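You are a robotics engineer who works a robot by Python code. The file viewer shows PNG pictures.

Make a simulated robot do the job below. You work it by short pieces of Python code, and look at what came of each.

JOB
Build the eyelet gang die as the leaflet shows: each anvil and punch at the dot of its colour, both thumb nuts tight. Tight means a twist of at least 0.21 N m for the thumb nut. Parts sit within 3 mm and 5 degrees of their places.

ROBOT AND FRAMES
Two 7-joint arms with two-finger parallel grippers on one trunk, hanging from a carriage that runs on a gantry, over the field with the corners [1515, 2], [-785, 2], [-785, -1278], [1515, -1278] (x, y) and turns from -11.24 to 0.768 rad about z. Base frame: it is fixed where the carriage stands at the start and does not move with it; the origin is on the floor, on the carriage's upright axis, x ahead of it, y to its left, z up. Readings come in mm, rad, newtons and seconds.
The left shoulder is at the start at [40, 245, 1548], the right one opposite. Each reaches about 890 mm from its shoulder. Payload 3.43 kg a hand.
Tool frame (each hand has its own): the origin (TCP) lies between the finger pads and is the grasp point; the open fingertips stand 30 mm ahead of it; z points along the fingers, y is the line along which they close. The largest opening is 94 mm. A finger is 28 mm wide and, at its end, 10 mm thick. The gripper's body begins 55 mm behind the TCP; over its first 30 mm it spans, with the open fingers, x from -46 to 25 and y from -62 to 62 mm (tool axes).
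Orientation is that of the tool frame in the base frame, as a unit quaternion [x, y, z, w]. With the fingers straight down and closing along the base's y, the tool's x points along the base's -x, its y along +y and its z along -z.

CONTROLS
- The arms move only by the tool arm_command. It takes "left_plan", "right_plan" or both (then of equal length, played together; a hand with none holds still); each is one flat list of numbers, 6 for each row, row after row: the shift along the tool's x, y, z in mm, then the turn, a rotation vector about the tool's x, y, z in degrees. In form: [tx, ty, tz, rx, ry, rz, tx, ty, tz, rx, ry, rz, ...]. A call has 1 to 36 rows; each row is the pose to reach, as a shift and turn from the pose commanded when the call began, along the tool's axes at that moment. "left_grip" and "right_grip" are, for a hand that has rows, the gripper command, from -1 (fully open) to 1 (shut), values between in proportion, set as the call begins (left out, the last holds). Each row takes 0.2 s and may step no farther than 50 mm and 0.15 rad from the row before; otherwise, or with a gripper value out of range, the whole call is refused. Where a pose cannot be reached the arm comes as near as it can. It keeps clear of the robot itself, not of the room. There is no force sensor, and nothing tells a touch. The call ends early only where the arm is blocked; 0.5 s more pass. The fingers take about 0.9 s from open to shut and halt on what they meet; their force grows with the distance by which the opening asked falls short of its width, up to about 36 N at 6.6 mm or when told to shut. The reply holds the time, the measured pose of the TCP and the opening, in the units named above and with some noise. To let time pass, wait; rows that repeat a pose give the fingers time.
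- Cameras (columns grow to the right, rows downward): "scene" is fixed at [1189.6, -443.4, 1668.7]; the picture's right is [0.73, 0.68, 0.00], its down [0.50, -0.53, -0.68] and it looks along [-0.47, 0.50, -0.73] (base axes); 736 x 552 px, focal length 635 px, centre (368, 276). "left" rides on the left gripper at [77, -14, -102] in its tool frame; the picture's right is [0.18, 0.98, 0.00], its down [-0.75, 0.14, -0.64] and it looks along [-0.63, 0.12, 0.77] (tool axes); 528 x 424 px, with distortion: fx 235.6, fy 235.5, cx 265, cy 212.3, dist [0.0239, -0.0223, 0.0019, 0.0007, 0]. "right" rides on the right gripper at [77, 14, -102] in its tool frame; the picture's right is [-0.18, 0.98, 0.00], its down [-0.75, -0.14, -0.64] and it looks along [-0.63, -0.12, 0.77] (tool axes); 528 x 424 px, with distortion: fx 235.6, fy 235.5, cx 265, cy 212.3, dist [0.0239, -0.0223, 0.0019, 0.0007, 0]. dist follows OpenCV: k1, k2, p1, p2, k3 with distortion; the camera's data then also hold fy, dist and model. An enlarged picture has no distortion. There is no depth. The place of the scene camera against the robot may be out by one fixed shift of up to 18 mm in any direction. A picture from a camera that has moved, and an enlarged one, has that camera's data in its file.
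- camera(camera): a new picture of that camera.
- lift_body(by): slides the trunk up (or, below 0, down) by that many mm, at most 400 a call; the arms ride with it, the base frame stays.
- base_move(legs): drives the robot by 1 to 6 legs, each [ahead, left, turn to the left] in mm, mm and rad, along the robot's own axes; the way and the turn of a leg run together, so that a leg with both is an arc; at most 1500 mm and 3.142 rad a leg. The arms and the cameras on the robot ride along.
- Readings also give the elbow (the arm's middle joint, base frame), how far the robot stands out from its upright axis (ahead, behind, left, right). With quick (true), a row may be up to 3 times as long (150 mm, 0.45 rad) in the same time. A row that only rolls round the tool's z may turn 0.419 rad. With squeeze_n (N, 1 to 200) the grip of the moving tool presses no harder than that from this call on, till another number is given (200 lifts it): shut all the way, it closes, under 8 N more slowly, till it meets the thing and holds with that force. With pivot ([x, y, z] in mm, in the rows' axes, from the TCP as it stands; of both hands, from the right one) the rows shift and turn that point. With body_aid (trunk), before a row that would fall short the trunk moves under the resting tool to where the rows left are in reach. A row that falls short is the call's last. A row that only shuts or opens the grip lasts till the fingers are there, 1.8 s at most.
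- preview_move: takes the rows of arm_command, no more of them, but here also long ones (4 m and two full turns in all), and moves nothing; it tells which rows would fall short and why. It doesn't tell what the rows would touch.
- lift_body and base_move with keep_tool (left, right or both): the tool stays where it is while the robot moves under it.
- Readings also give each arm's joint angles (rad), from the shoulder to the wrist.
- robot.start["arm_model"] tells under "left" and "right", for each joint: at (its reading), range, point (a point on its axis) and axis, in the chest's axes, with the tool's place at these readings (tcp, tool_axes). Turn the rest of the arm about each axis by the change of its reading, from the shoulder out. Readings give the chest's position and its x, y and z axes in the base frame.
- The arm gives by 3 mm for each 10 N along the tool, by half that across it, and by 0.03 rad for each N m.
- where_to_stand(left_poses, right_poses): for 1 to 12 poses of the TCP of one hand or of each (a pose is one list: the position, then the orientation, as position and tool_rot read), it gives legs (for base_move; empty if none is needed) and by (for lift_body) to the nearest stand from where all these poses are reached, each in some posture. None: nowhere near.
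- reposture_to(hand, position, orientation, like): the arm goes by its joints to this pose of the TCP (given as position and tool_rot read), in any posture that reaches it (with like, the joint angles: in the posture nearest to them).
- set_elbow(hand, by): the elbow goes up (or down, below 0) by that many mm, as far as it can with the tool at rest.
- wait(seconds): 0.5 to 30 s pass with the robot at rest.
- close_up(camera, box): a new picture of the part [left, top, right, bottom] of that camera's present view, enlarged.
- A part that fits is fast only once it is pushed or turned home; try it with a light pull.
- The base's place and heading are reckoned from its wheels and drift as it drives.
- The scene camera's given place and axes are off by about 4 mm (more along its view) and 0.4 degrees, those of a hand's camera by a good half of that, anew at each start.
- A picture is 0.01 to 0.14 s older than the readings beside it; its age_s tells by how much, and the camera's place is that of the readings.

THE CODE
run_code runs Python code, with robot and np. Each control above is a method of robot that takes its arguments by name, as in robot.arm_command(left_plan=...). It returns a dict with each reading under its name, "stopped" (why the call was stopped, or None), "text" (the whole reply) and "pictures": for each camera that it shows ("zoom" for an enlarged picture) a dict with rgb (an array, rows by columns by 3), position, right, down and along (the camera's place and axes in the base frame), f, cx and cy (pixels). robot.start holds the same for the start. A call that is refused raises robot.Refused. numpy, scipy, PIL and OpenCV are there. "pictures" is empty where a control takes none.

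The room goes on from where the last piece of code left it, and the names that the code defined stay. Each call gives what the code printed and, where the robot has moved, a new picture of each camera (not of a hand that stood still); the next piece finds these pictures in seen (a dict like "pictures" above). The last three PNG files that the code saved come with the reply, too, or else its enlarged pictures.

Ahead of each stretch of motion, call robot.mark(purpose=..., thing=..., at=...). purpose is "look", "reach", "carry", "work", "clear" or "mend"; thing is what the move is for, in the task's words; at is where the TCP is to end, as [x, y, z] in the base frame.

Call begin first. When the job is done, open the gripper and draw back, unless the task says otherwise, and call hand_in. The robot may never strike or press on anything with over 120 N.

Request:
begin()

```text
The code runs in /workdir/runs/start0.
time: 0.0
left_position: [519.9, 244.8, 1087.0]
left_tool_rot: [0.0, 1.0, 0.0, 0.0]
left_width: 94.0
left_joint angles: [0.271, 0.003, -0.009, 1.515, 0.031, -1.785, -0.023]
left_elbow: [161.1, 245.9, 1230.1]
right_position: [590.8, -189.0, 1134.6]
right_tool_rot: [-0.001, 1.0, 0.0, 0.0]
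right_width: 93.9
right_joint angles: [0.515, -0.058, -0.072, 1.29, -0.061, -1.808, 0.15]
right_elbow: [233.8, -222.7, 1268.6]
trunk travel left (down, up): [-781.0, 0.0]
robot x, y, heading: [1.4, -1.6, 0.005]
stands out: [636.0, 94.0, 309.0, 307.0]
chest position: [-0.2, -1.9, 1547.9]
chest axes: [[1.0, 0.0, 0.0], [0.0, 1.0, 0.0], [0.0, 0.0, 1.0]]
at 0 s; pictures: scene, right, left
```

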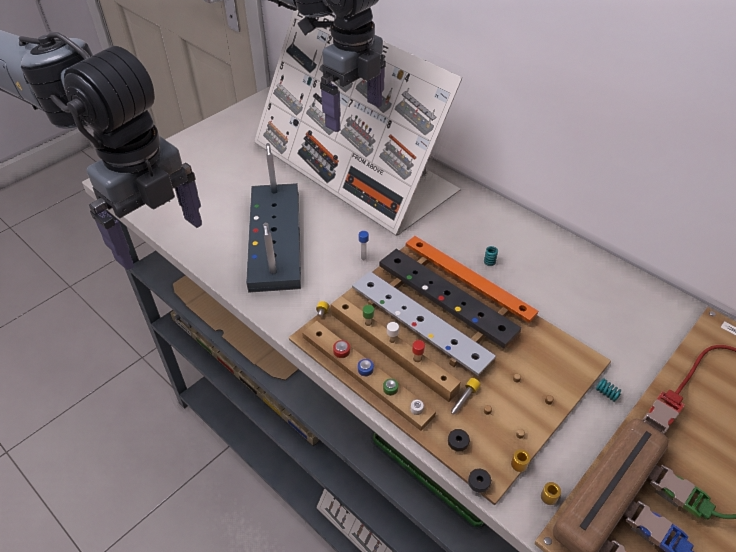

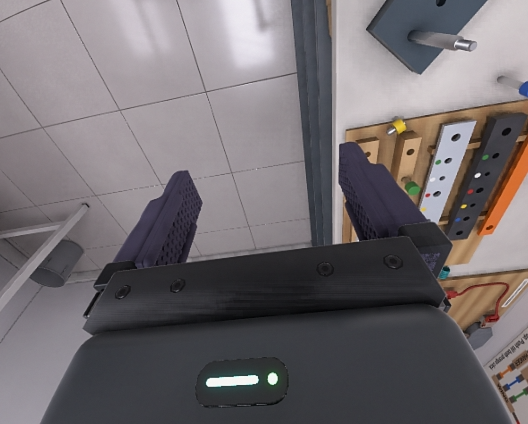

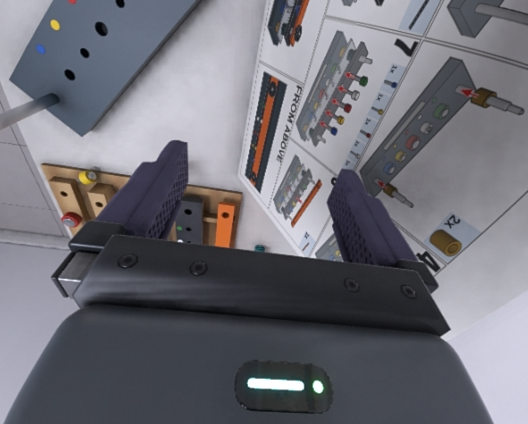

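```python
import json
print(robot.start.keys())
print({k:v for k,v in robot.start.items() if k not in ('pictures',)})
r=robot.close_up(camera='scene',box=[245,10,475,240])
print(r.keys(), r['text'])
print({k:(v if k!='rgb' else v.shape) for k,v in r['pictures']['zoom'].items()})
```

```text
dict_keys(['stopped', 'text', 'time', 'left_position', 'left_tool_rot', 'left_width', 'left_joint angles', 'left_elbow', 'right_position', 'right_tool_rot', 'right_width', 'right_joint angles', 'right_elbow', 'trunk travel left (down, up)', 'robot x, y, heading', 'stands out', 'chest position', 'chest axes', 'pictures', 'arm_model'])
{'stopped': None, 'text': 'time: 0.0\nleft_position: [519.9, 244.8, 1087.0]\nleft_tool_rot: [0.0, 1.0, 0.0, 0.0]\nleft_width: 94.0\nleft_joint angles: [0.271, 0.003, -0.009, 1.515, 0.031, -1.785, -0.023]\nleft_elbow: [161.1, 245.9, 1230.1]\nright_position: [590.8, -189.0, 1134.6]\nright_tool_rot: [-0.001, 1.0, 0.0, 0.0]\nright_width: 93.9\nright_joint angles: [0.515, -0.058, -0.072, 1.29, -0.061, -1.808, 0.15]\nright_elbow: [233.8, -222.7, 1268.6]\ntrunk travel left (down, up): [-781.0, 0.0]\nrobot x, y, heading: [1.4, -1.6, 0.005]\nstands out: [636.0, 94.0, 309.0, 307.0]\nchest position: [-0.2, -1.9, 1547.9]\nchest axes: [[1.0, 0.0, 0.0], [0.0, 1.0, 0.0], [0.0, 0.0, 1.0]]', 'time': 0.0, 'left_position': [519.9, 244.8, 1087.0], 'left_tool_rot': [0.0, 1.0, 0.0, 0.0], 'left_width': 94.0, 'left_joint angles': [0.271, 0.003, -0.009, 1.515, 0.031, -1.785, -0.023], 'left_elbow': [161.1, 245.9, 1230.1], 'right_position': [590.8, -189.0, 1134.6], 'right_tool_rot': [-0.001, 1.0, 0.0, 0.0], 'right_width': 93.9, 'right_joint angles': [0.515, -0.058, -0.072, 1.29, -0.061, -1.808, 0.15], 'right_elbow': [233.8, -222.7, 1268.6], 'trunk travel left (down, up)': [-781.0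, 0.0], 'robot x, y, heading': [1.4, -1.6, 0.005], 'stands out': [636.0, 94.0, 309.0, 307.0], 'chest position': [-0.2, -1.9, 1547.9], 'chest axes': [[1.0, 0.0, 0.0], [0.0, 1.0, 0.0], [0.0, 0.0, 1.0]], 'arm_model': {'left': {'at': [0.27, 0.00419, -0.0096, 1.51547, 0.03107, -1.78565, -0.02217], 'range': [[-1.15192, 2.96706], [-0.40143, 2.56563], [-2.56563, 2.56563], [0.03491, 2.51327], [-1.46608, 1.46608], [-2.00713, 2.00713], [-3.00197, 3.00197]], 'point': [[40.0, 173.2, 0.0], [40.0, 246.2, 0.0], [67.1, 246.6, -97.9], [160.5, 247.3, -318.2], [443.7, 244.8, -288.4], [520.0, 246.5, -271.8], [520.0, 246.5, -326.8]], 'axis': [[0.0, -1.0, 0.0], [0.9638, 0.0, 0.2667], [-0.2667, -0.0042, 0.9638], [-0.0081, -0.9999, -0.0066], [-0.2131, -0.0048, 0.977], [0.0223, -0.9998, 0.0], [0.0001, 0.0, 1.0]], 'slides': [False, False, False, False, False, False, False], 'tcp': [520.0, 246.5, -461.8], 'tool_axes': [[-1.0, 0.0, 0.0001], [0.0, 1.0, 0.0], [-0.0001, 0.0, -1.0]]}, 'right': {'at': [0.51522, -0.05725, -0.07191, 1.29067, -0.06039, -1.80886, 0.1494], 'range': [[-1.15192, 2.96706], [-0.40143, 2.56563], [-2.56563, 2.56563], [0.03491, 2.51327], [-1.46608, 1.46608], [-2.00713, 2.00713], [-3.00197, 3.00197]], 'point': [[40.0, -173.2, 0.0], [40.0, -246.2, 0.0], [90.0, -240.4, -88.3], [233.7, -224.6, -278.8], [515.1, -199.5, -242.6], [590.2, -188.1, -224.1], [590.2, -188.1, -279.1]], 'axis': [[0.0, -1.0, 0.0], [-0.8702, 0.0, -0.4927], [0.4919, 0.0572, -0.8688], [0.0907, -0.9958, -0.0142], [0.2333, 0.0351, -0.9718], [0.1489, -0.9888, 0.0], [0.0, 0.0, -1.0]], 'slides': [False, False, False, False, False, False, False], 'tcp': [590.2, -188.1, -414.1], 'tool_axes': [[-1.0, -0.0001, 0.0], [-0.0001, 1.0, 0.0], [0.0, 0.0, -1.0]]}}}
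dict_keys(['stopped', 'text', '2.40 times; it has an f, cx and cy of its own', 'pictures']) 2.40 times; it has an f, cx and cy of its own
{'position': array([1189.6, -443.4, 1668.7]), 'right': array([0.7303, 0.6831, 0.    ]), 'down': array([ 0.4983, -0.5328, -0.684 ]), 'along': array([-0.4672,  0.4995, -0.7295]), 'f': 1523.4, 'cx': 387.2, 'cy': 638.4, 'age_s': 0.132, 'rgb': (552, 736, 3)}
at 0 s; pictures: 002_zoom.png
```

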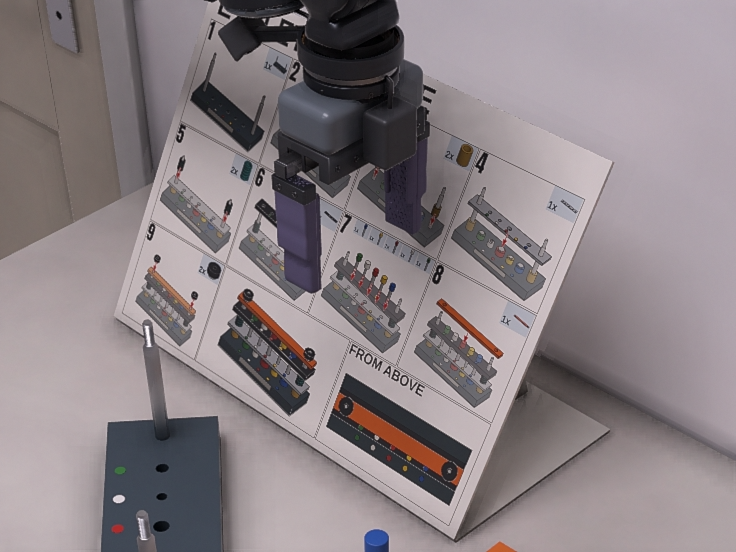

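```python
from PIL import Image
import cv2
def zoom(cam,box,name=None):
    r=robot.close_up(camera=cam,box=list(box))
    p=r['pictures']['zoom']
    if name: Image.fromarray(p['rgb']).save(name)
    return p
z1=zoom('scene',[255,15,365,115],'a1.png')
z2=zoom('scene',[340,65,470,165],'a2.png')
z3=zoom('scene',[255,105,415,225],'a3.png')
```

```text
at 0 s; pictures: a1.png, a2.png, a3.png
```

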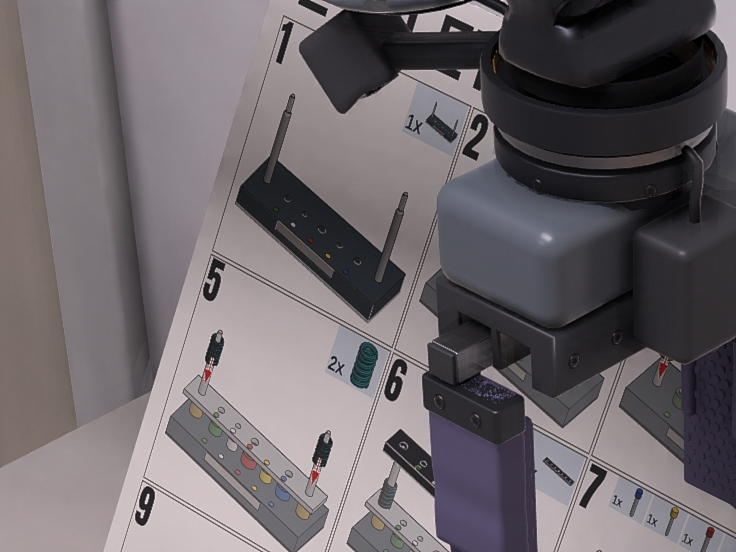

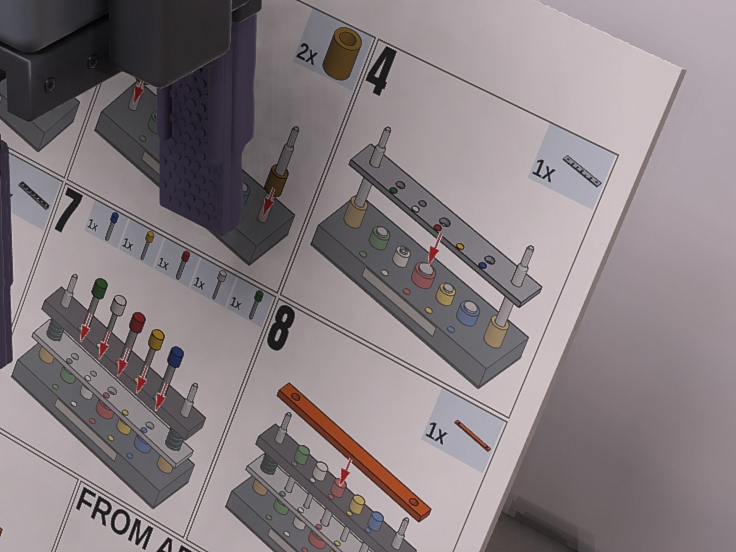

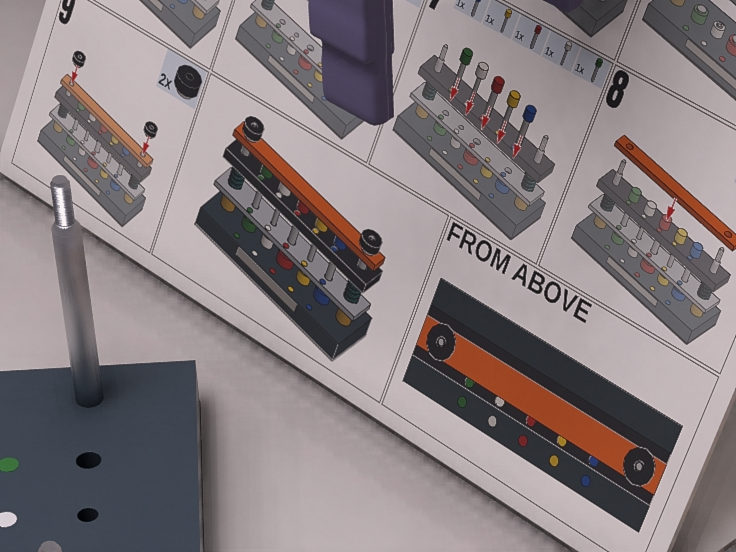

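```python
z4=zoom('left',[240,0,400,200],'a1.png')
z5=zoom('left',[340,0,528,260],'a2.png')
z6=zoom('left',[240,130,380,270],'a3.png')
```

```text
at 0 s; pictures: a1.png, a2.png, a3.png
```

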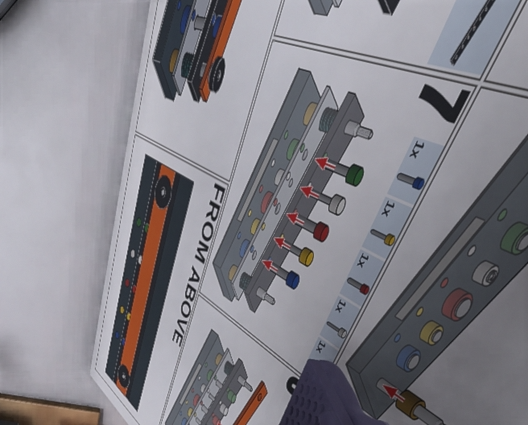

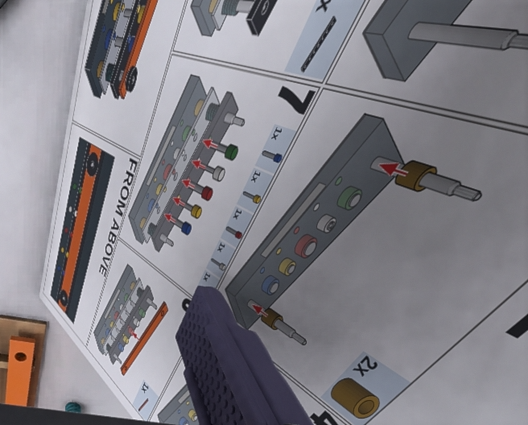

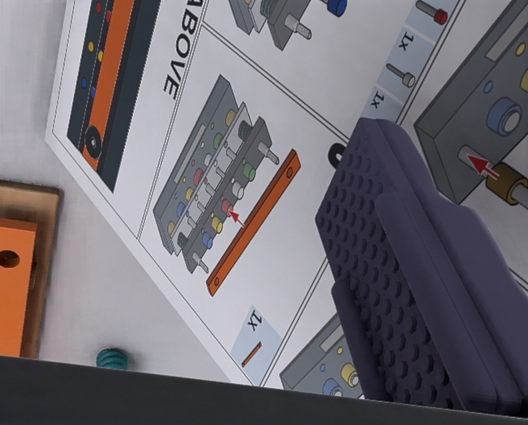

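```python
z7=zoom('scene',[200,135,410,300],'a1.png')
z8=zoom('scene',[280,225,550,430],'a2.png')
z9=zoom('scene',[400,340,640,520],'a3.png')
```

```text
at 0 s; pictures: a1.png, a2.png, a3.png
```

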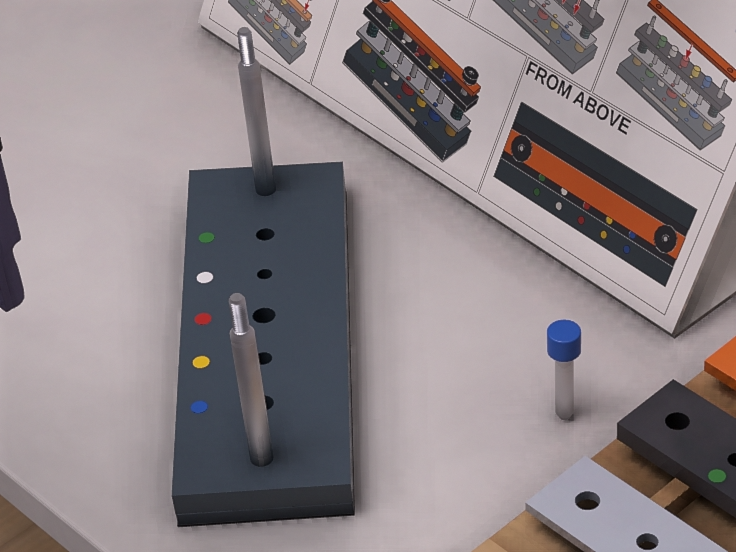

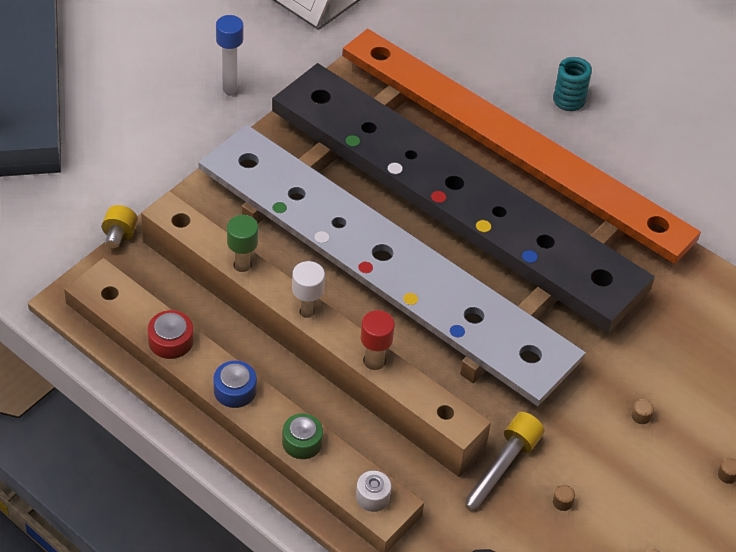

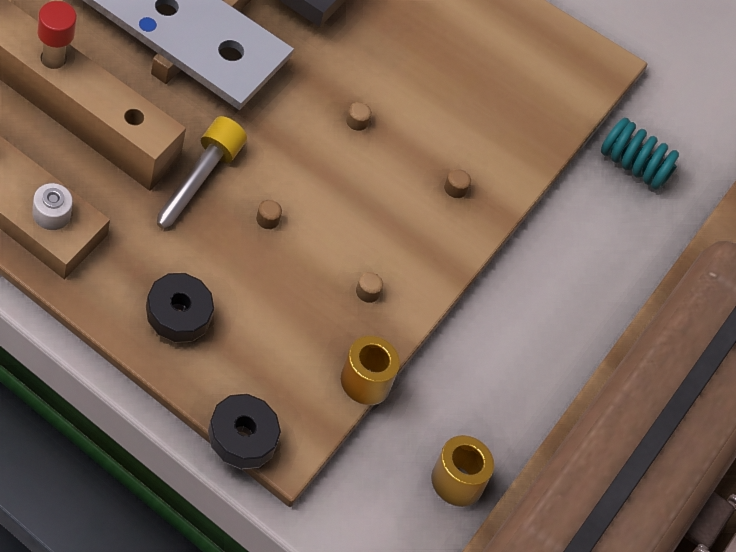

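```python
za=zoom('scene',[300,215,400,290],'a1.png')
zb=zoom('scene',[290,285,390,360],'a2.png')
zc=zoom('right',[340,0,528,200],'a3.png')
```

```text
at 0 s; pictures: a1.png, a2.png, a3.png
```

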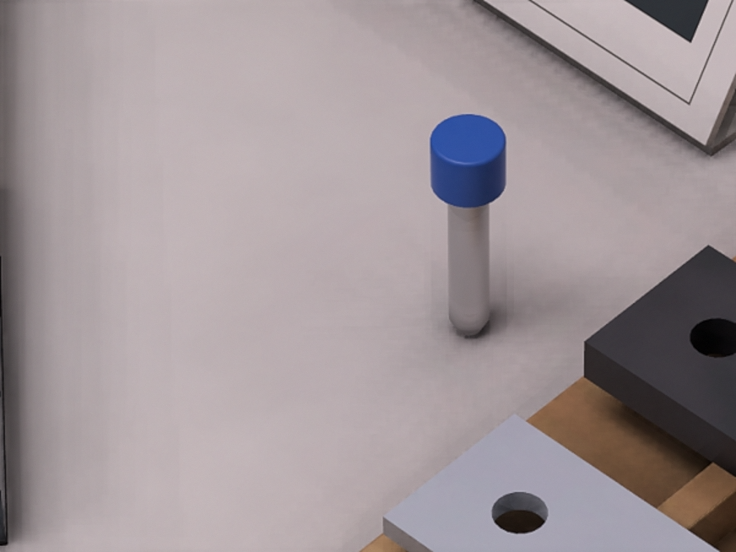

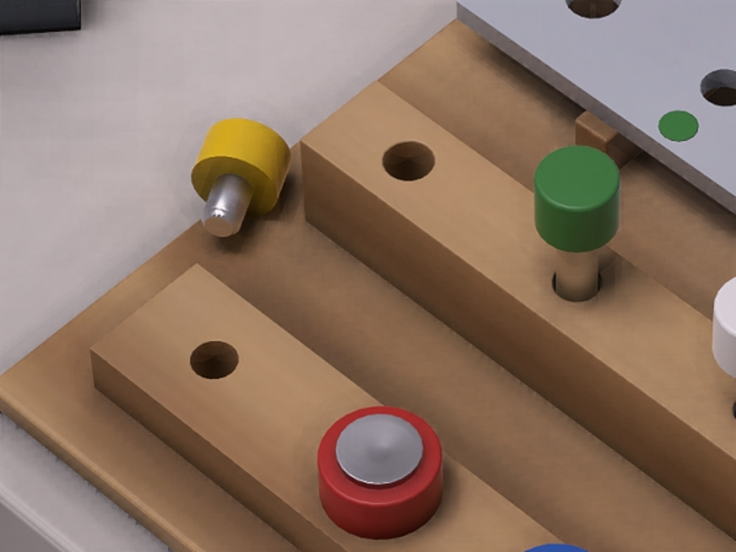

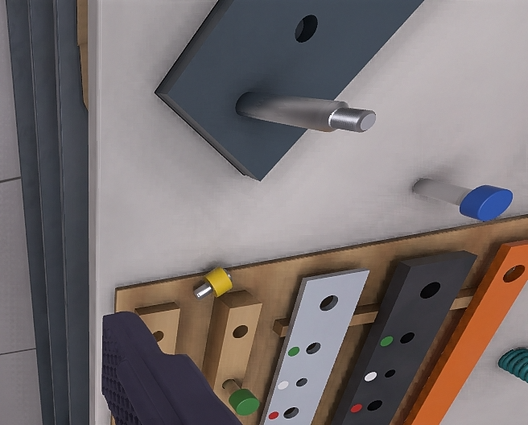

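```python
from scipy.spatial.transform import Rotation as Rot
np.set_printoptions(precision=2,suppress=True,linewidth=160)
for c,p in robot.start['pictures'].items():
    print(c,{k:(v if k!='rgb' else v.shape) for k,v in p.items()})
def Kmat(p): return np.array([[p['f'],0,p['cx']],[0,p.get('fy',p['f']),p['cy']],[0,0,1.]])
def Rcam(p):
    M=np.array([p['right'],p['down'],p['along']],float).T
    U,S,Vt=np.linalg.svd(M); return U@Vt
def ray(p,u,v):
    if p.get('dist') is not None:
        xy=cv2.undistortPoints(np.array([[[u,v]]],float),Kmat(p),np.array(p['dist'],float))[0,0]
    else:
        xy=[(u-p['cx'])/p['f'],(v-p['cy'])/p.get('fy',p['f'])]
    d=Rcam(p)@np.array([xy[0],xy[1],1.]); return np.array(p['position'],float),d/np.linalg.norm(d)
def proj(p,X):
    X=np.atleast_2d(np.array(X,float))
    c=(X-np.array(p['position']))@Rcam(p)
    d=np.array(p['dist'],float) if p.get('dist') is not None else np.zeros(5)
    uv=cv2.projectPoints(c.reshape(-1,1,3),np.zeros(3),np.zeros(3),Kmat(p),d)[0].reshape(-1,2)
    return uv if len(uv)>1 else uv[0]
def onz(p,u,v,z):
    o,d=ray(p,u,v); return o+d*(z-o[2])/d[2]
def tri(*obs):
    A=np.zeros((3,3));b=np.zeros(3);R=[]
    for p,u,v in obs:
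        o,d=ray(p,u,v);M=np.eye(3)-np.outer(d,d);A+=M;b+=M@o;R.append((M,o))
    X=np.linalg.solve(A,b)
    return X,[round(float(np.linalg.norm(M@(X-o))),2) for M,o in R]
zR1=zoom('right',[360,0,500,90],'a1.png')
zL1=zoom('left',[0,0,200,160],'a2.png')
zS1=zoom('scene',[225,135,335,300],'a3.png')
```

```text
scene {'position': array([1189.6, -443.4, 1668.7]), 'right': array([0.73, 0.68, 0.  ]), 'down': array([ 0.5 , -0.53, -0.68]), 'along': array([-0.47,  0.5 , -0.73]), 'f': 634.8, 'cx': 368.0, 'cy': 276.0, 'age_s': 0.132, 'rgb': (552, 736, 3)}
right {'position': array([ 513.9, -174.6, 1237. ]), 'right': array([ 0.18,  0.98, -0.  ]), 'down': array([ 0.75, -0.14,  0.64]), 'along': array([ 0.63, -0.12, -0.77]), 'f': 235.6, 'cx': 265.0, 'cy': 212.3, 'fy': 235.5, 'dist': array([ 0.02, -0.02,  0.  ,  0.  ,  0.  ]), 'model': 'radial', 'age_s': 0.118, 'rgb': (424, 528, 3)}
left {'position': array([ 443.7,  230.9, 1187.1]), 'right': array([-0.18,  0.98, -0.  ]), 'down': array([0.75, 0.14, 0.64]), 'along': array([ 0.63,  0.12, -0.77]), 'f': 235.6, 'cx': 265.0, 'cy': 212.3, 'fy': 235.5, 'dist': array([ 0.02, -0.02,  0.  ,  0.  ,  0.  ]), 'model': 'radial', 'age_s': 0.129, 'rgb': (424, 528, 3)}
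at 0 s; pictures: a1.png, a2.png, a3.png
```

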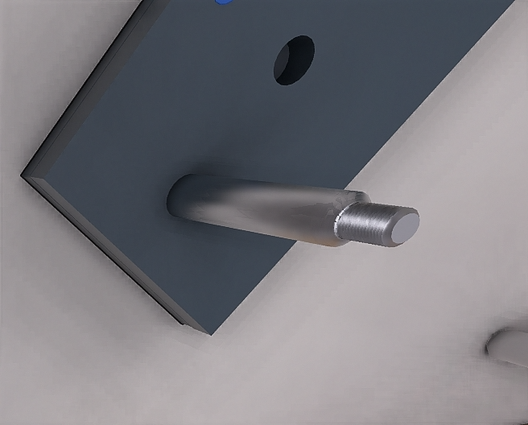

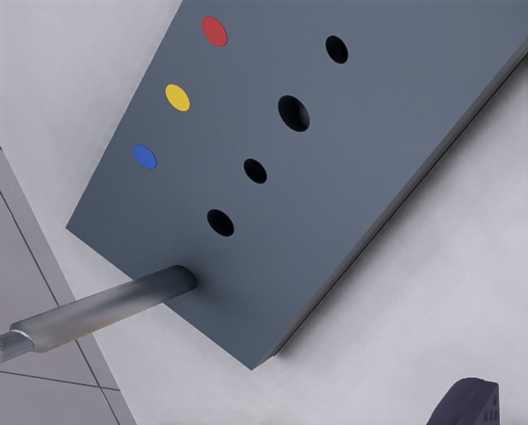

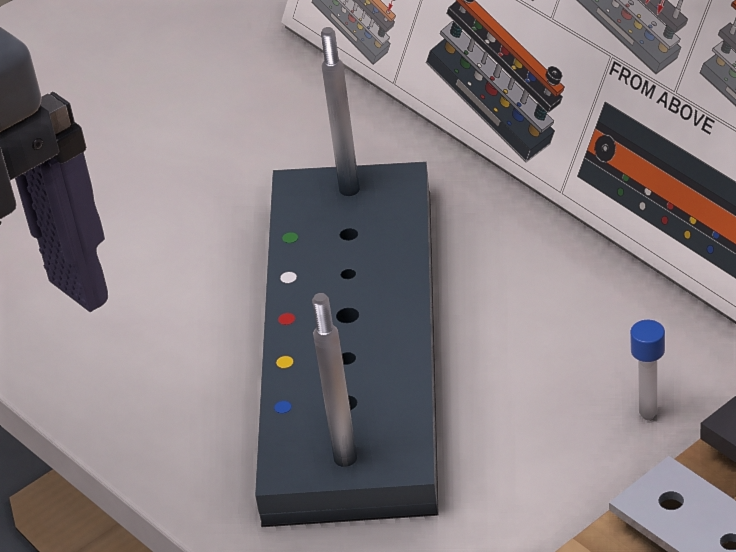

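```python
pts={'cornerA':[(zR1,22,176),(zL1,66,228),(zS1,256,495)],
'cornerB':[(zR1,211,335),(zL1,252,369),(zS1,436,485)],
'bluehole':[(zR1,294,60),(zL1,220,222)],
'tip':[(zR1,405,228),(zS1,320.5,298)],
'reddot':[(zL1,214.5,31.5),(zS1,287,318.5)],
'yeldot':[(zL1,177.5,97.5),(zS1,285,362)],
'bludot':[(zL1,145,156.5),(zS1,282.5,407)],
'redhole':[(zL1,293.5,113),(zS1,347.5,315.5)],
'whitehole':[(zL1,336.5,49.5),(zS1,348.5,274)]}
for k,o in pts.items():
    print(k,tri(*o))
    if len(o)==3: print('   RL',tri(*o[:2]),'RS',tri(o[0],o[2]),'LS',tri(o[1],o[2]))
```

```text
cornerA (array([549.59, -56.51, 880.55]), [2.31, 2.82, 2.56])
   RL (array([551.14, -57.37, 876.75]), [1.33, 1.33]) RS (array([549.39, -58.61, 884.14]), [1.44, 1.44]) LS (array([549.39, -54.78, 881.61]), [2.23, 2.23])
cornerB (array([609.79,  13.07, 881.72]), [1.97, 1.49, 2.82])
   RL (array([610.7 ,  14.54, 881.32]), [0.81, 0.81]) RS (array([610.2 ,  10.84, 885.01]), [1.81, 1.81]) LS (array([608.99,  12.54, 880.55]), [1.92, 1.92])
bluehole (array([534.55,  22.35, 882.53]), [0.61, 0.61])
tip (array([564.54,  -9.06, 996.92]), [1.99, 1.99])
reddot (array([460.1 ,  40.41, 881.41]), [2.29, 2.29])
yeldot (array([485.58,  17.6 , 881.41]), [2.26, 2.26])
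bludot (array([510.89,  -5.12, 881.39]), [2.4, 2.4])
redhole (array([481.91,  65.02, 881.03]), [2.38, 2.38])
whitehole (array([456.66,  87.79, 881.11]), [2.37, 2.37])
at 0 s; pictures: none, as the robot has not moved
```

```python
for i in range(5):
    r=robot.camera(camera='right'); p=r['pictures']['right']
    print(list(r.keys()) if i==0 else '',p['position'],[round(float(x),4) for x in p['along']],p['dist'].tolist() if i==0 else '')
zR2=zoom('right',[340,90,528,240],'a1.png')
zL2=zoom('left',[30,140,250,260],'a2.png')
zS2=zoom('scene',[280,225,460,360],'a3.png')
```

```text
['stopped', 'text', 'taken', 'pictures'] [ 513.9 -174.6 1237. ] [0.6312, -0.1192, -0.7664] [0.0239, -0.0223, 0.0019, 0.0007, 0.0]
 [ 513.9 -174.6 1237. ] [0.6312, -0.1192, -0.7664] 
 [ 513.9 -174.6 1237. ] [0.6312, -0.1192, -0.7664] 
 [ 513.9 -174.6 1237. ] [0.6312, -0.1192, -0.7664] 
 [ 513.9 -174.6 1237. ] [0.6312, -0.1192, -0.7664]
at 0 s; pictures: a1.png, a2.png, a3.png
```

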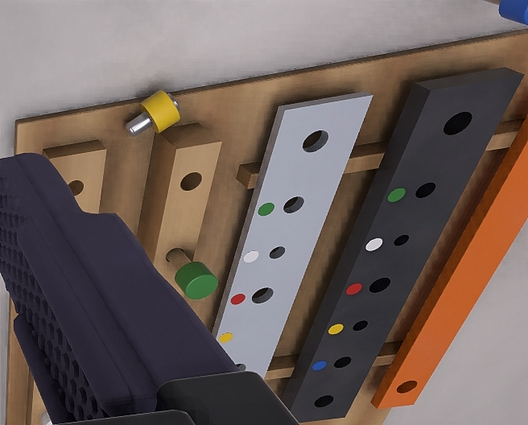

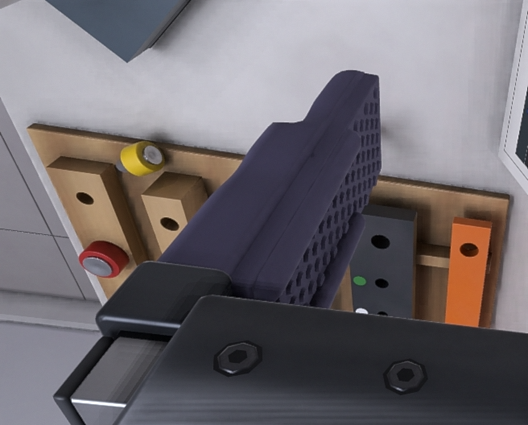

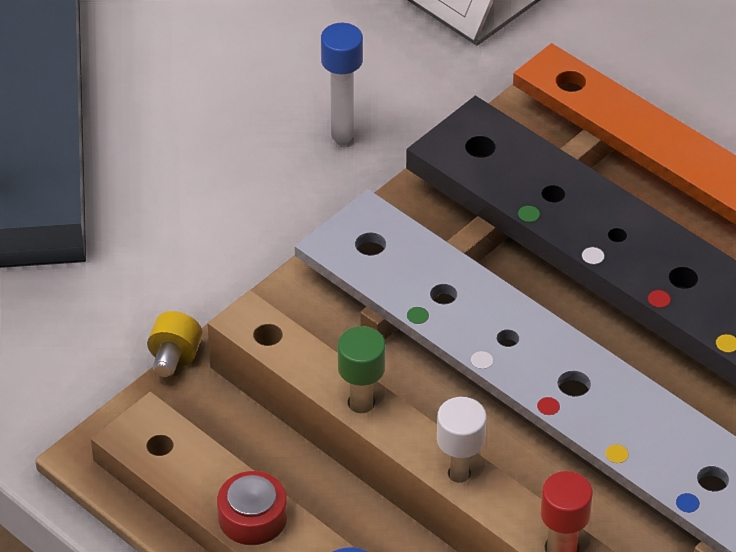

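```python
z=zoom('scene',[385,295,485,370],'a1.png')
z=zoom('scene',[385,85,455,140],'a2.png')
z=zoom('scene',[335,100,405,160],'a3.png')
```

```text
at 0 s; pictures: a1.png, a2.png, a3.png
```

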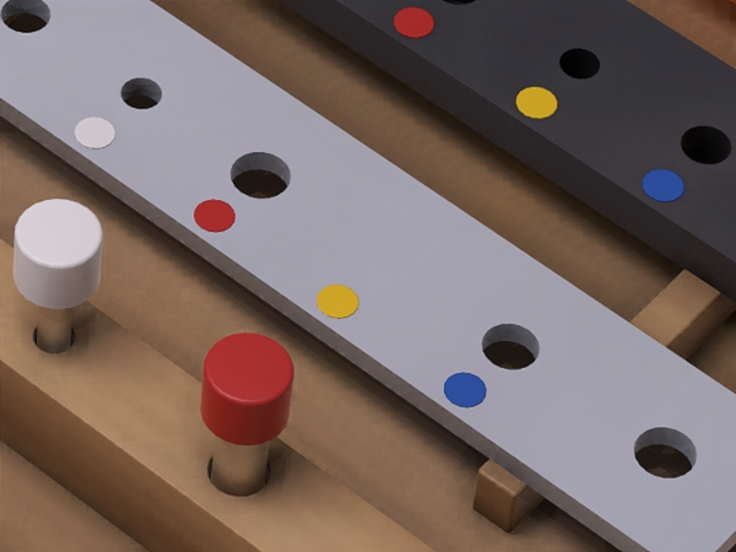

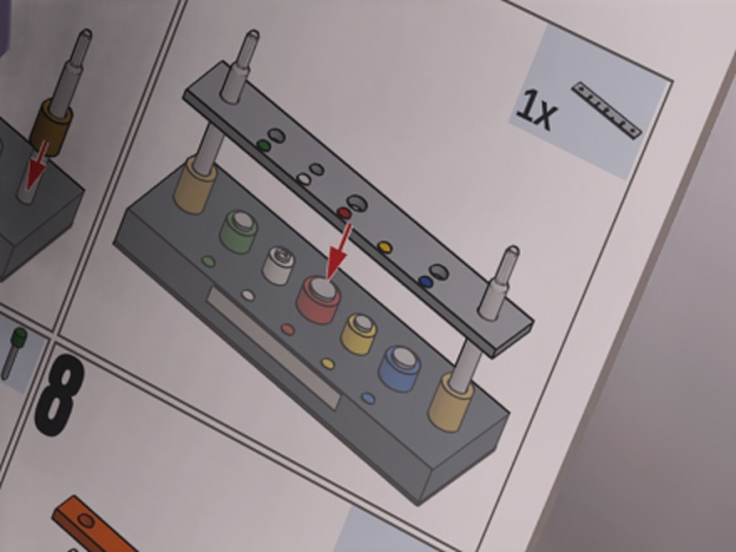

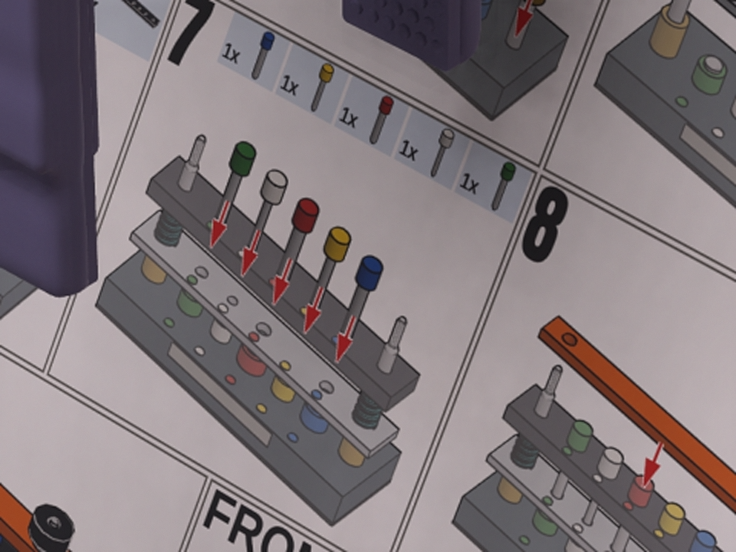

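```python
z=zoom('scene',[372,130,432,185],'a1.png')
z=zoom('scene',[290,125,350,185],'a2.png')
z=zoom('left',[290,25,380,150],'a3.png')
```

```text
at 0 s; pictures: a1.png, a2.png, a3.png
```

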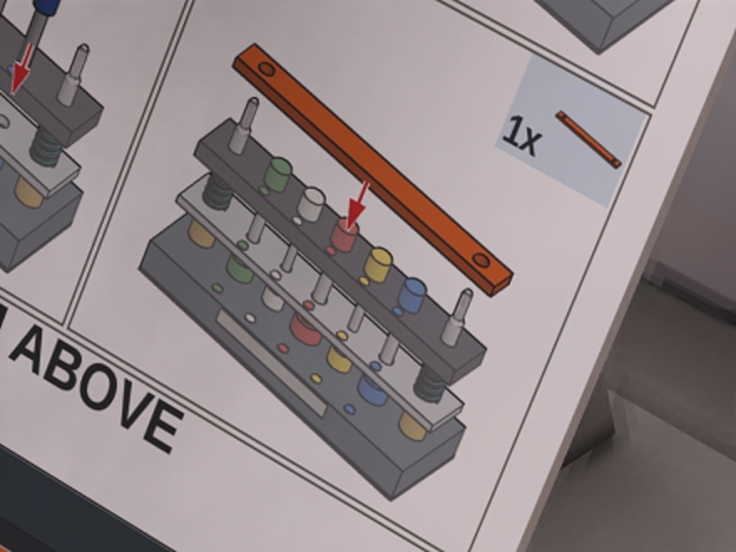

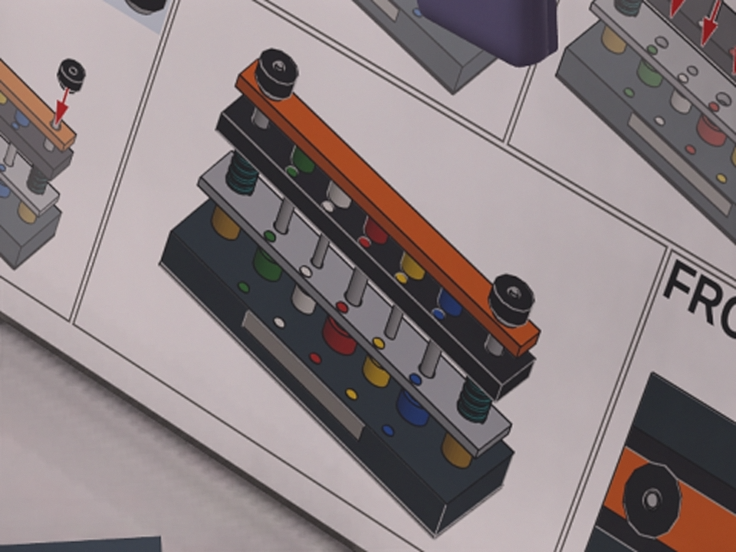

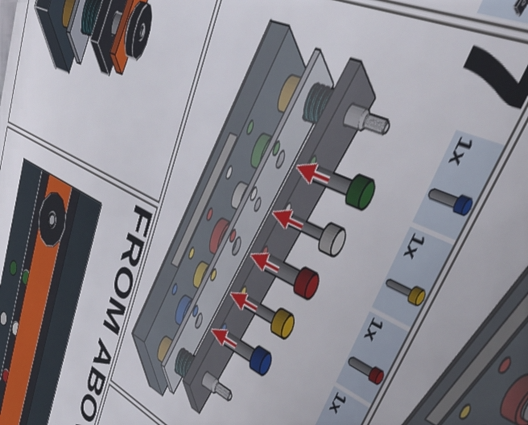

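```python
pts2={'str_h1':[(zR2,315.5,140.5),(zS2,370.5,243.5)],
'str_g':[(zR2,266,209),(zS2,417.5,315.5)],
'str_r':[(zR2,238,299),(zS2,548.5,406)],
'blk_h1':[(zR2,457.5,122.5),(zL2,380,241.5),(zS2,480,146.5)],
'blk_g':[(zR2,396.5,194.5),(zL2,359.5,281),(zS2,528.5,213.5)],
'blk_h2':[(zR2,324,401),(z8,601.5,278)],
'or_h1':[(zL2,469,249.5),(zS2,570.5,81)],
'or_h2':[(zR2,407,387),(z8,658,224)],
'prack':[(zR2,191,181),(zL2,169.5,223.5),(zS2,267.5,334.5)],
'arack':[(zL2,85,198),(zS2,160,445)],
'traycorner':[(zR2,17,120),(zL2,28,127),(zS2,37,460)],
'gpunch':[(zR2,201,283),(zS2,361.5,346)],
'ranvil':[(zL2,97,265),(zS2,251.5,494)],
'bpunchtop':[(zc,491,204),(zS2,342,37)],
'bpunchtip':[(zc,418,187),(zS2,342.5,141)],
'yanvtip':[(zR2,129,129),(zS2,163,369)],
'yanvtop':[(zR2,175,101),(zL2,153,155)],
}
for k,o in pts2.items():
    print(k,tri(*o))
```

```text
str_h1 (array([706.56,  80.43, 889.61]), [1.36, 1.36])
str_g (array([746.43,  65.06, 889.49]), [1.46, 1.46])
str_r (array([813.92,  65.56, 889.02]), [1.29, 1.29])
blk_h1 (array([706.61, 150.97, 892.83]), [1.62, 2.29, 2.94])
blk_g (array([746.66, 135.58, 893.1 ]), [1.52, 2.5, 3.08])
blk_h2 (array([920.91, 148.65, 894.19]), [0.88, 0.88])
or_h1 (array([705.1 , 211.14, 888.04]), [2.36, 2.36])
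or_h2 (array([920.74, 207.72, 890.8 ]), [0.52, 0.52])
prack (array([715.16,  15.4 , 894.42]), [1.56, 2.14, 3.09])
arack (array([714.95, -44.73, 879.67]), [2.4, 2.4])
traycorner (array([675.71, -74.6 , 864.16]), [0.57, 2.03, 2.4])
gpunch (array([763.63,  14.14, 928.71]), [1.42, 1.42])
ranvil (array([764.04, -44.35, 893.05]), [2.04, 2.04])
bpunchtop (array([639.17, 134.35, 923.4 ]), [0.38, 0.38])
bpunchtip (array([640.65, 133.58, 864.47]), [1.65, 1.65])
yanvtip (array([685.92, -17.17, 878.71]), [1.48, 1.48])
yanvtop (array([675.58,   8.27, 876.18]), [0.19, 0.19])
at 0 s; pictures: none, as the robot has not moved
```

```python
S0=robot.start['pictures']['scene']
for k,(p,u,v,zz) in {'spacer1top':(z9,374,358,890),'spacer2top':(z9,467,457,882),'nut1':(z9,180,301,880),'nut2':(z9,244,425,880),
 'springL':(z9,640,154,866),'springS':(z8,574,67,884),'yp_head':(z9,225,138,872),'yp_tip':(z9,164,224,867),
 'tray_c2':(z9,290,500,864),'tray_c3':(z9,646,64,864),'board_c':(S0,705,311,866),'board_c2':(S0,537,541,866),
 'leaf_bl':(S0,255,141,857),'leaf_br':(S0,396,234,857),'leaf_foot':(S0,460,189,857),'table_backleft':(S0,266,88,857),'table_fl':(S0,84,183,857),'table_back':(S0,600,255,857),'table_front':(S0,480,518,857),
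 'banvil':(z8,235,376,893),'ganvil':(z8,302,428,893),'wanvil':(z8,373,483,893),'wpunch':(z8,308,275,929),'rpunch':(z8,377,325,929),
 'farpost':(zS1,349,187,881),'nearpost':(zS1,345,458,881),'fartip':(zS1,327.5,32,997),'neartip':(zS1,320.5,298,997)}.items():
    print(k,onz(p,u,v,zz))
zA=zoom('scene',[435,365,575,515],'a1.png')
zB=zoom('scene',[570,360,650,420],'a2.png')
zC=zoom('scene',[440,365,510,420],'a3.png')
```

```text
spacer1top [1064.74  -10.8   890.  ]
spacer2top [1117.44  -17.66  882.  ]
nut1 [984.12 -41.31 880.  ]
nut2 [1039.96  -69.34  880.  ]
springL [1094.86  180.48  866.  ]
springS [802.94 288.7  884.  ]
yp_head [944.63  47.06 872.  ]
yp_tip [950.79  -7.94 867.  ]
tray_c2 [1071.17  -75.7   864.  ]
tray_c3 [1070.59  232.33  864.  ]
board_c [1135.16  427.89  866.  ]
board_c2 [1138.38  -80.45  866.  ]
leaf_bl [212.29 239.3  857.  ]
leaf_br [634.45 226.72 857.  ]
leaf_foot [641.02 413.97 857.  ]
table_backleft [ 61.79 400.04 857.  ]
table_fl [ 71.34 -92.6  857.  ]
table_back [940.65 437.1  857.  ]
table_front [1067.96 -101.65  857.  ]
banvil [813.17 -46.11 893.  ]
ganvil [862.59 -46.19 893.  ]
wanvil [912.33 -46.23 893.  ]
wpunch [813.79  12.15 929.  ]
rpunch [863.65  11.85 929.  ]
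farpost [396.94 137.23 881.  ]
nearpost [559.95  -7.93 881.  ]
fartip [406.25 130.3  997.  ]
neartip [565.75 -11.48 997.  ]
at 0 s; pictures: a1.png, a2.png, a3.png
```

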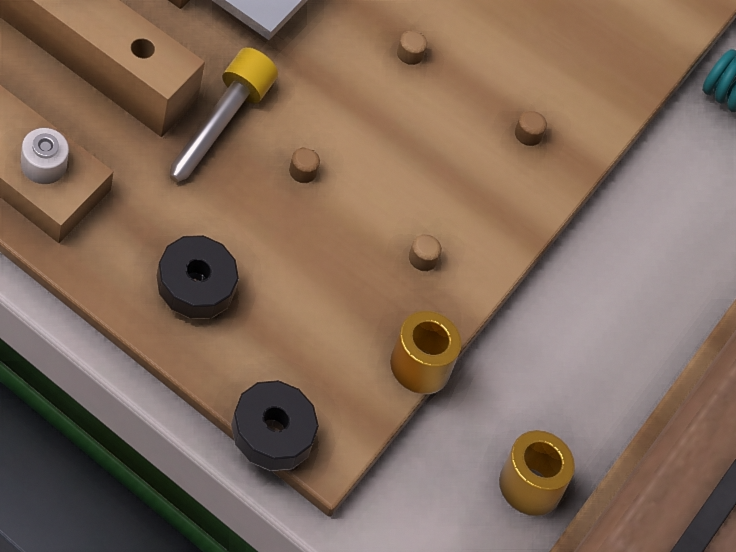

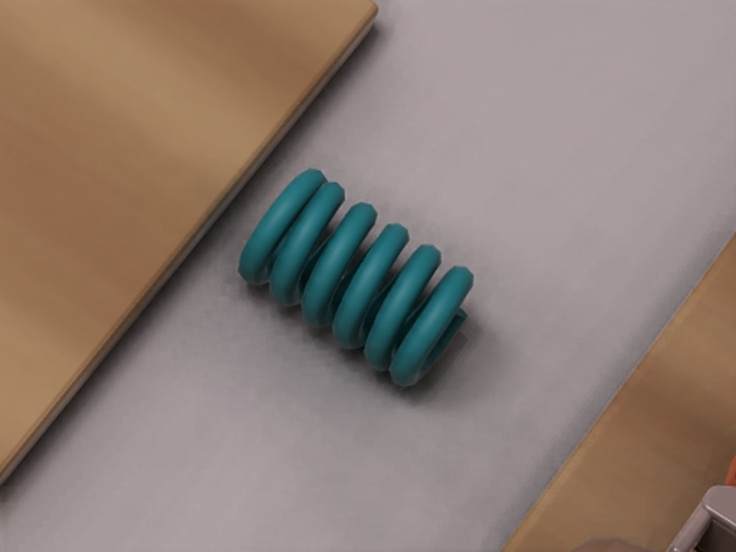

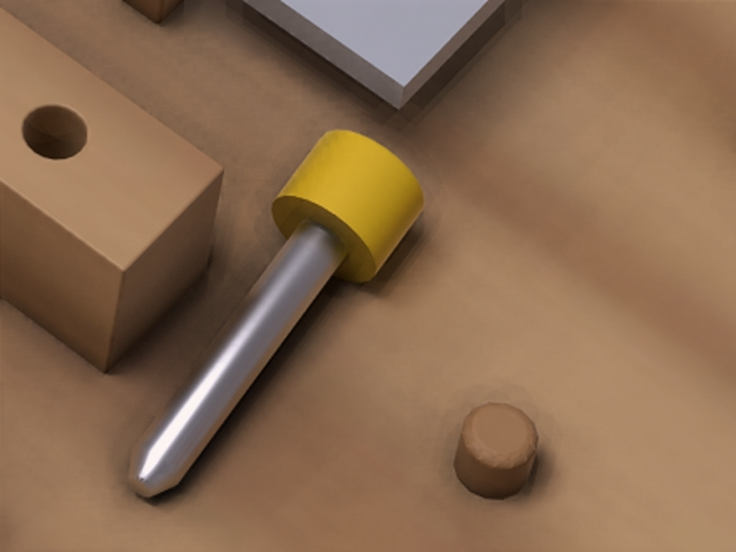

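```python
from PIL import ImageDraw
def pose(r,h='left'):
    T=np.eye(4);T[:3,:3]=Rot.from_quat(r[h+'_tool_rot']).as_matrix();T[:3,3]=r[h+'_position'];return T
def app(T,P): return np.atleast_2d(P)@T[:3,:3].T+T[:3,3]
def drawbox(d,p,T,lo,hi,col):
    c=np.array([[x,y,z] for x in (lo[0],hi[0]) for y in (lo[1],hi[1]) for z in (lo[2],hi[2])])
    uv=proj(p,app(T,c))
    for i in range(8):
        for b in (1,2,4):
            if not i&b: d.line([tuple(uv[i]),tuple(uv[i|b])],fill=col)
def handoverlay(p,T,name,sgn):
    im=Image.fromarray(p['rgb']);d=ImageDraw.Draw(im)
    drawbox(d,p,T,[-14,47,-55],[14,57,30],'yellow');drawbox(d,p,T,[-14,-57,-55],[14,-47,30],'yellow')
    drawbox(d,p,T,[-46,-62,-85],[25,62,-55],'lime')
    Tc=np.eye(4);Tc[:3,:3]=np.array([[-0.18*sgn,.98,0],[-.75,-.14*sgn,-.64],[-.63,-.12*sgn,.77]]).T;Tc[:3,3]=[77,14*sgn,-102]
    drawbox(d,p,T@Tc,[-21,-21,-23],[21,21,0],'red')
    for zz,rr in ((-110,40),(-135,40),(-190,45)):
        a=np.linspace(0,2*np.pi,40);uv=proj(p,app(T,np.c_[rr*np.cos(a),rr*np.sin(a),zz+0*a]));d.line([tuple(x) for x in uv],fill='cyan')
    im.save(name)
handoverlay(zoom('scene',[270,0,420,140]),pose(robot.start,'left'),'a1.png',-1)
handoverlay(zoom('scene',[0,30,240,275]),pose(robot.start,'right'),'a2.png',1)
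Rr=robot.start['pictures']['right']
print(onz(Rr,86,206,0),onz(Rr,70,255,0),onz(Rr,160,258,0),onz(Rr,300,245,0))
```

```text
[ 1256.83 -1529.83     0.  ] [ 1680.74 -1988.21     0.  ] [ 1851.31 -1296.72     0.  ] [1906.81 -161.89    0.  ]
at 0 s; pictures: a1.png, a2.png
```

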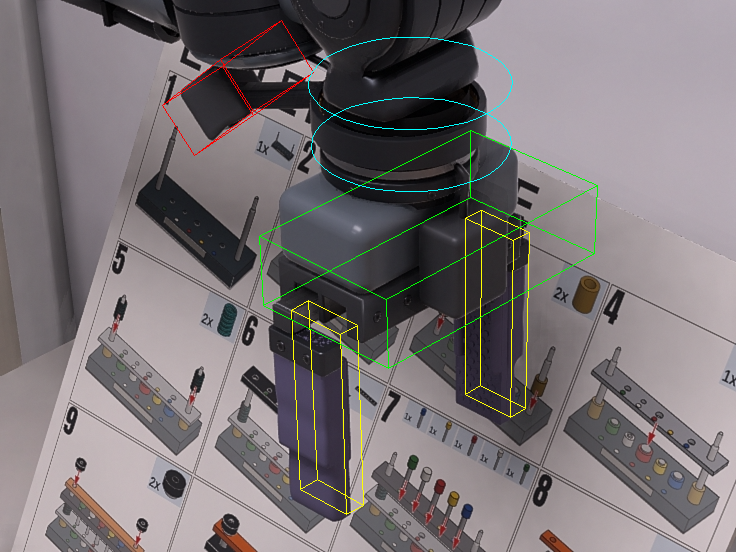

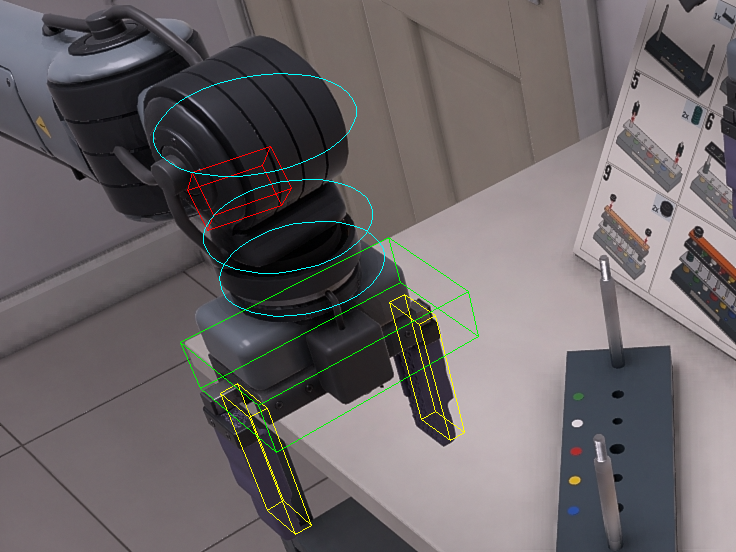

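```python
TL0=pose(robot.start,'left')
def intool(p,T,u,v,axis,val):
    o,d=ray(p,u,v);o=T[:3,:3].T@(o-T[:3,3]);d=T[:3,:3].T@d
    return o+d*(val-o[axis])/d[axis]
zF1=zoom('left',[80,125,230,260],'a1.png')
zF2=zoom('left',[300,150,450,280],'a2.png')
print(np.linalg.inv(TL0)@np.r_[zF1['position'],1])
AM=robot.start['arm_model']
def fk(q,h='left',full=False):
    m=AM[h];R=np.eye(3);t=np.zeros(3);P=[];A=[]
    for i in range(7):
        p=np.array(m['point'][i]);a=np.array(m['axis'][i]);a=a/np.linalg.norm(a)
        P.append(R@p+t);A.append(R@a)
        Ri=Rot.from_rotvec(a*(q[i]-m['at'][i])).as_matrix()
        t=R@(p-Ri@p)+t;R=R@Ri
    T=np.eye(4);T[:3,:3]=R@np.array(m['tool_axes']).T;T[:3,3]=R@np.array(m['tcp'])+t
    return (T,np.array(P),np.array(A)) if full else T
LIM={h:np.array(AM[h]['range']) for h in AM}
def ik(Tc,q0,h='left',it=80,center=0.05):
    q=np.array(q0,float);lo,hi=LIM[h].T;mid=(lo+hi)/2;hr=(hi-lo)/2
    for k in range(it):
        T,P,A=fk(q,h,True)
        e=np.r_[(Tc[:3,3]-T[:3,3])/300,Rot.from_matrix(Tc[:3,:3]@T[:3,:3].T).as_rotvec()]
        J=np.r_[np.cross(A,T[:3,3]-P).T/300,A.T]
        Jp=J.T@np.linalg.inv(J@J.T+1e-3*np.eye(6))
        g=-((q-mid)/hr)**7*center*(k<it-10)
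        dq=Jp@e+(np.eye(7)-Jp@J)@g*4
        n=np.abs(dq).max()
        if n>0.3: dq*=0.3/n
        q=np.clip(q+dq,lo,hi)
    T=fk(q,h);return q,np.linalg.norm(Tc[:3,3]-T[:3,3]),np.linalg.norm(Rot.from_matrix(Tc[:3,:3]@T[:3,:3].T).as_rotvec())
print(fk(robot.start['left_joint angles']))
```

```text
[  76.2  -13.9 -100.1    1. ]
[[  -1.      0.      0.    520.52]
 [   0.      1.     -0.    246.02]
 [  -0.     -0.     -1.   -461.49]
 [   0.      0.      0.      1.  ]]
at 0 s; pictures: a1.png, a2.png
```

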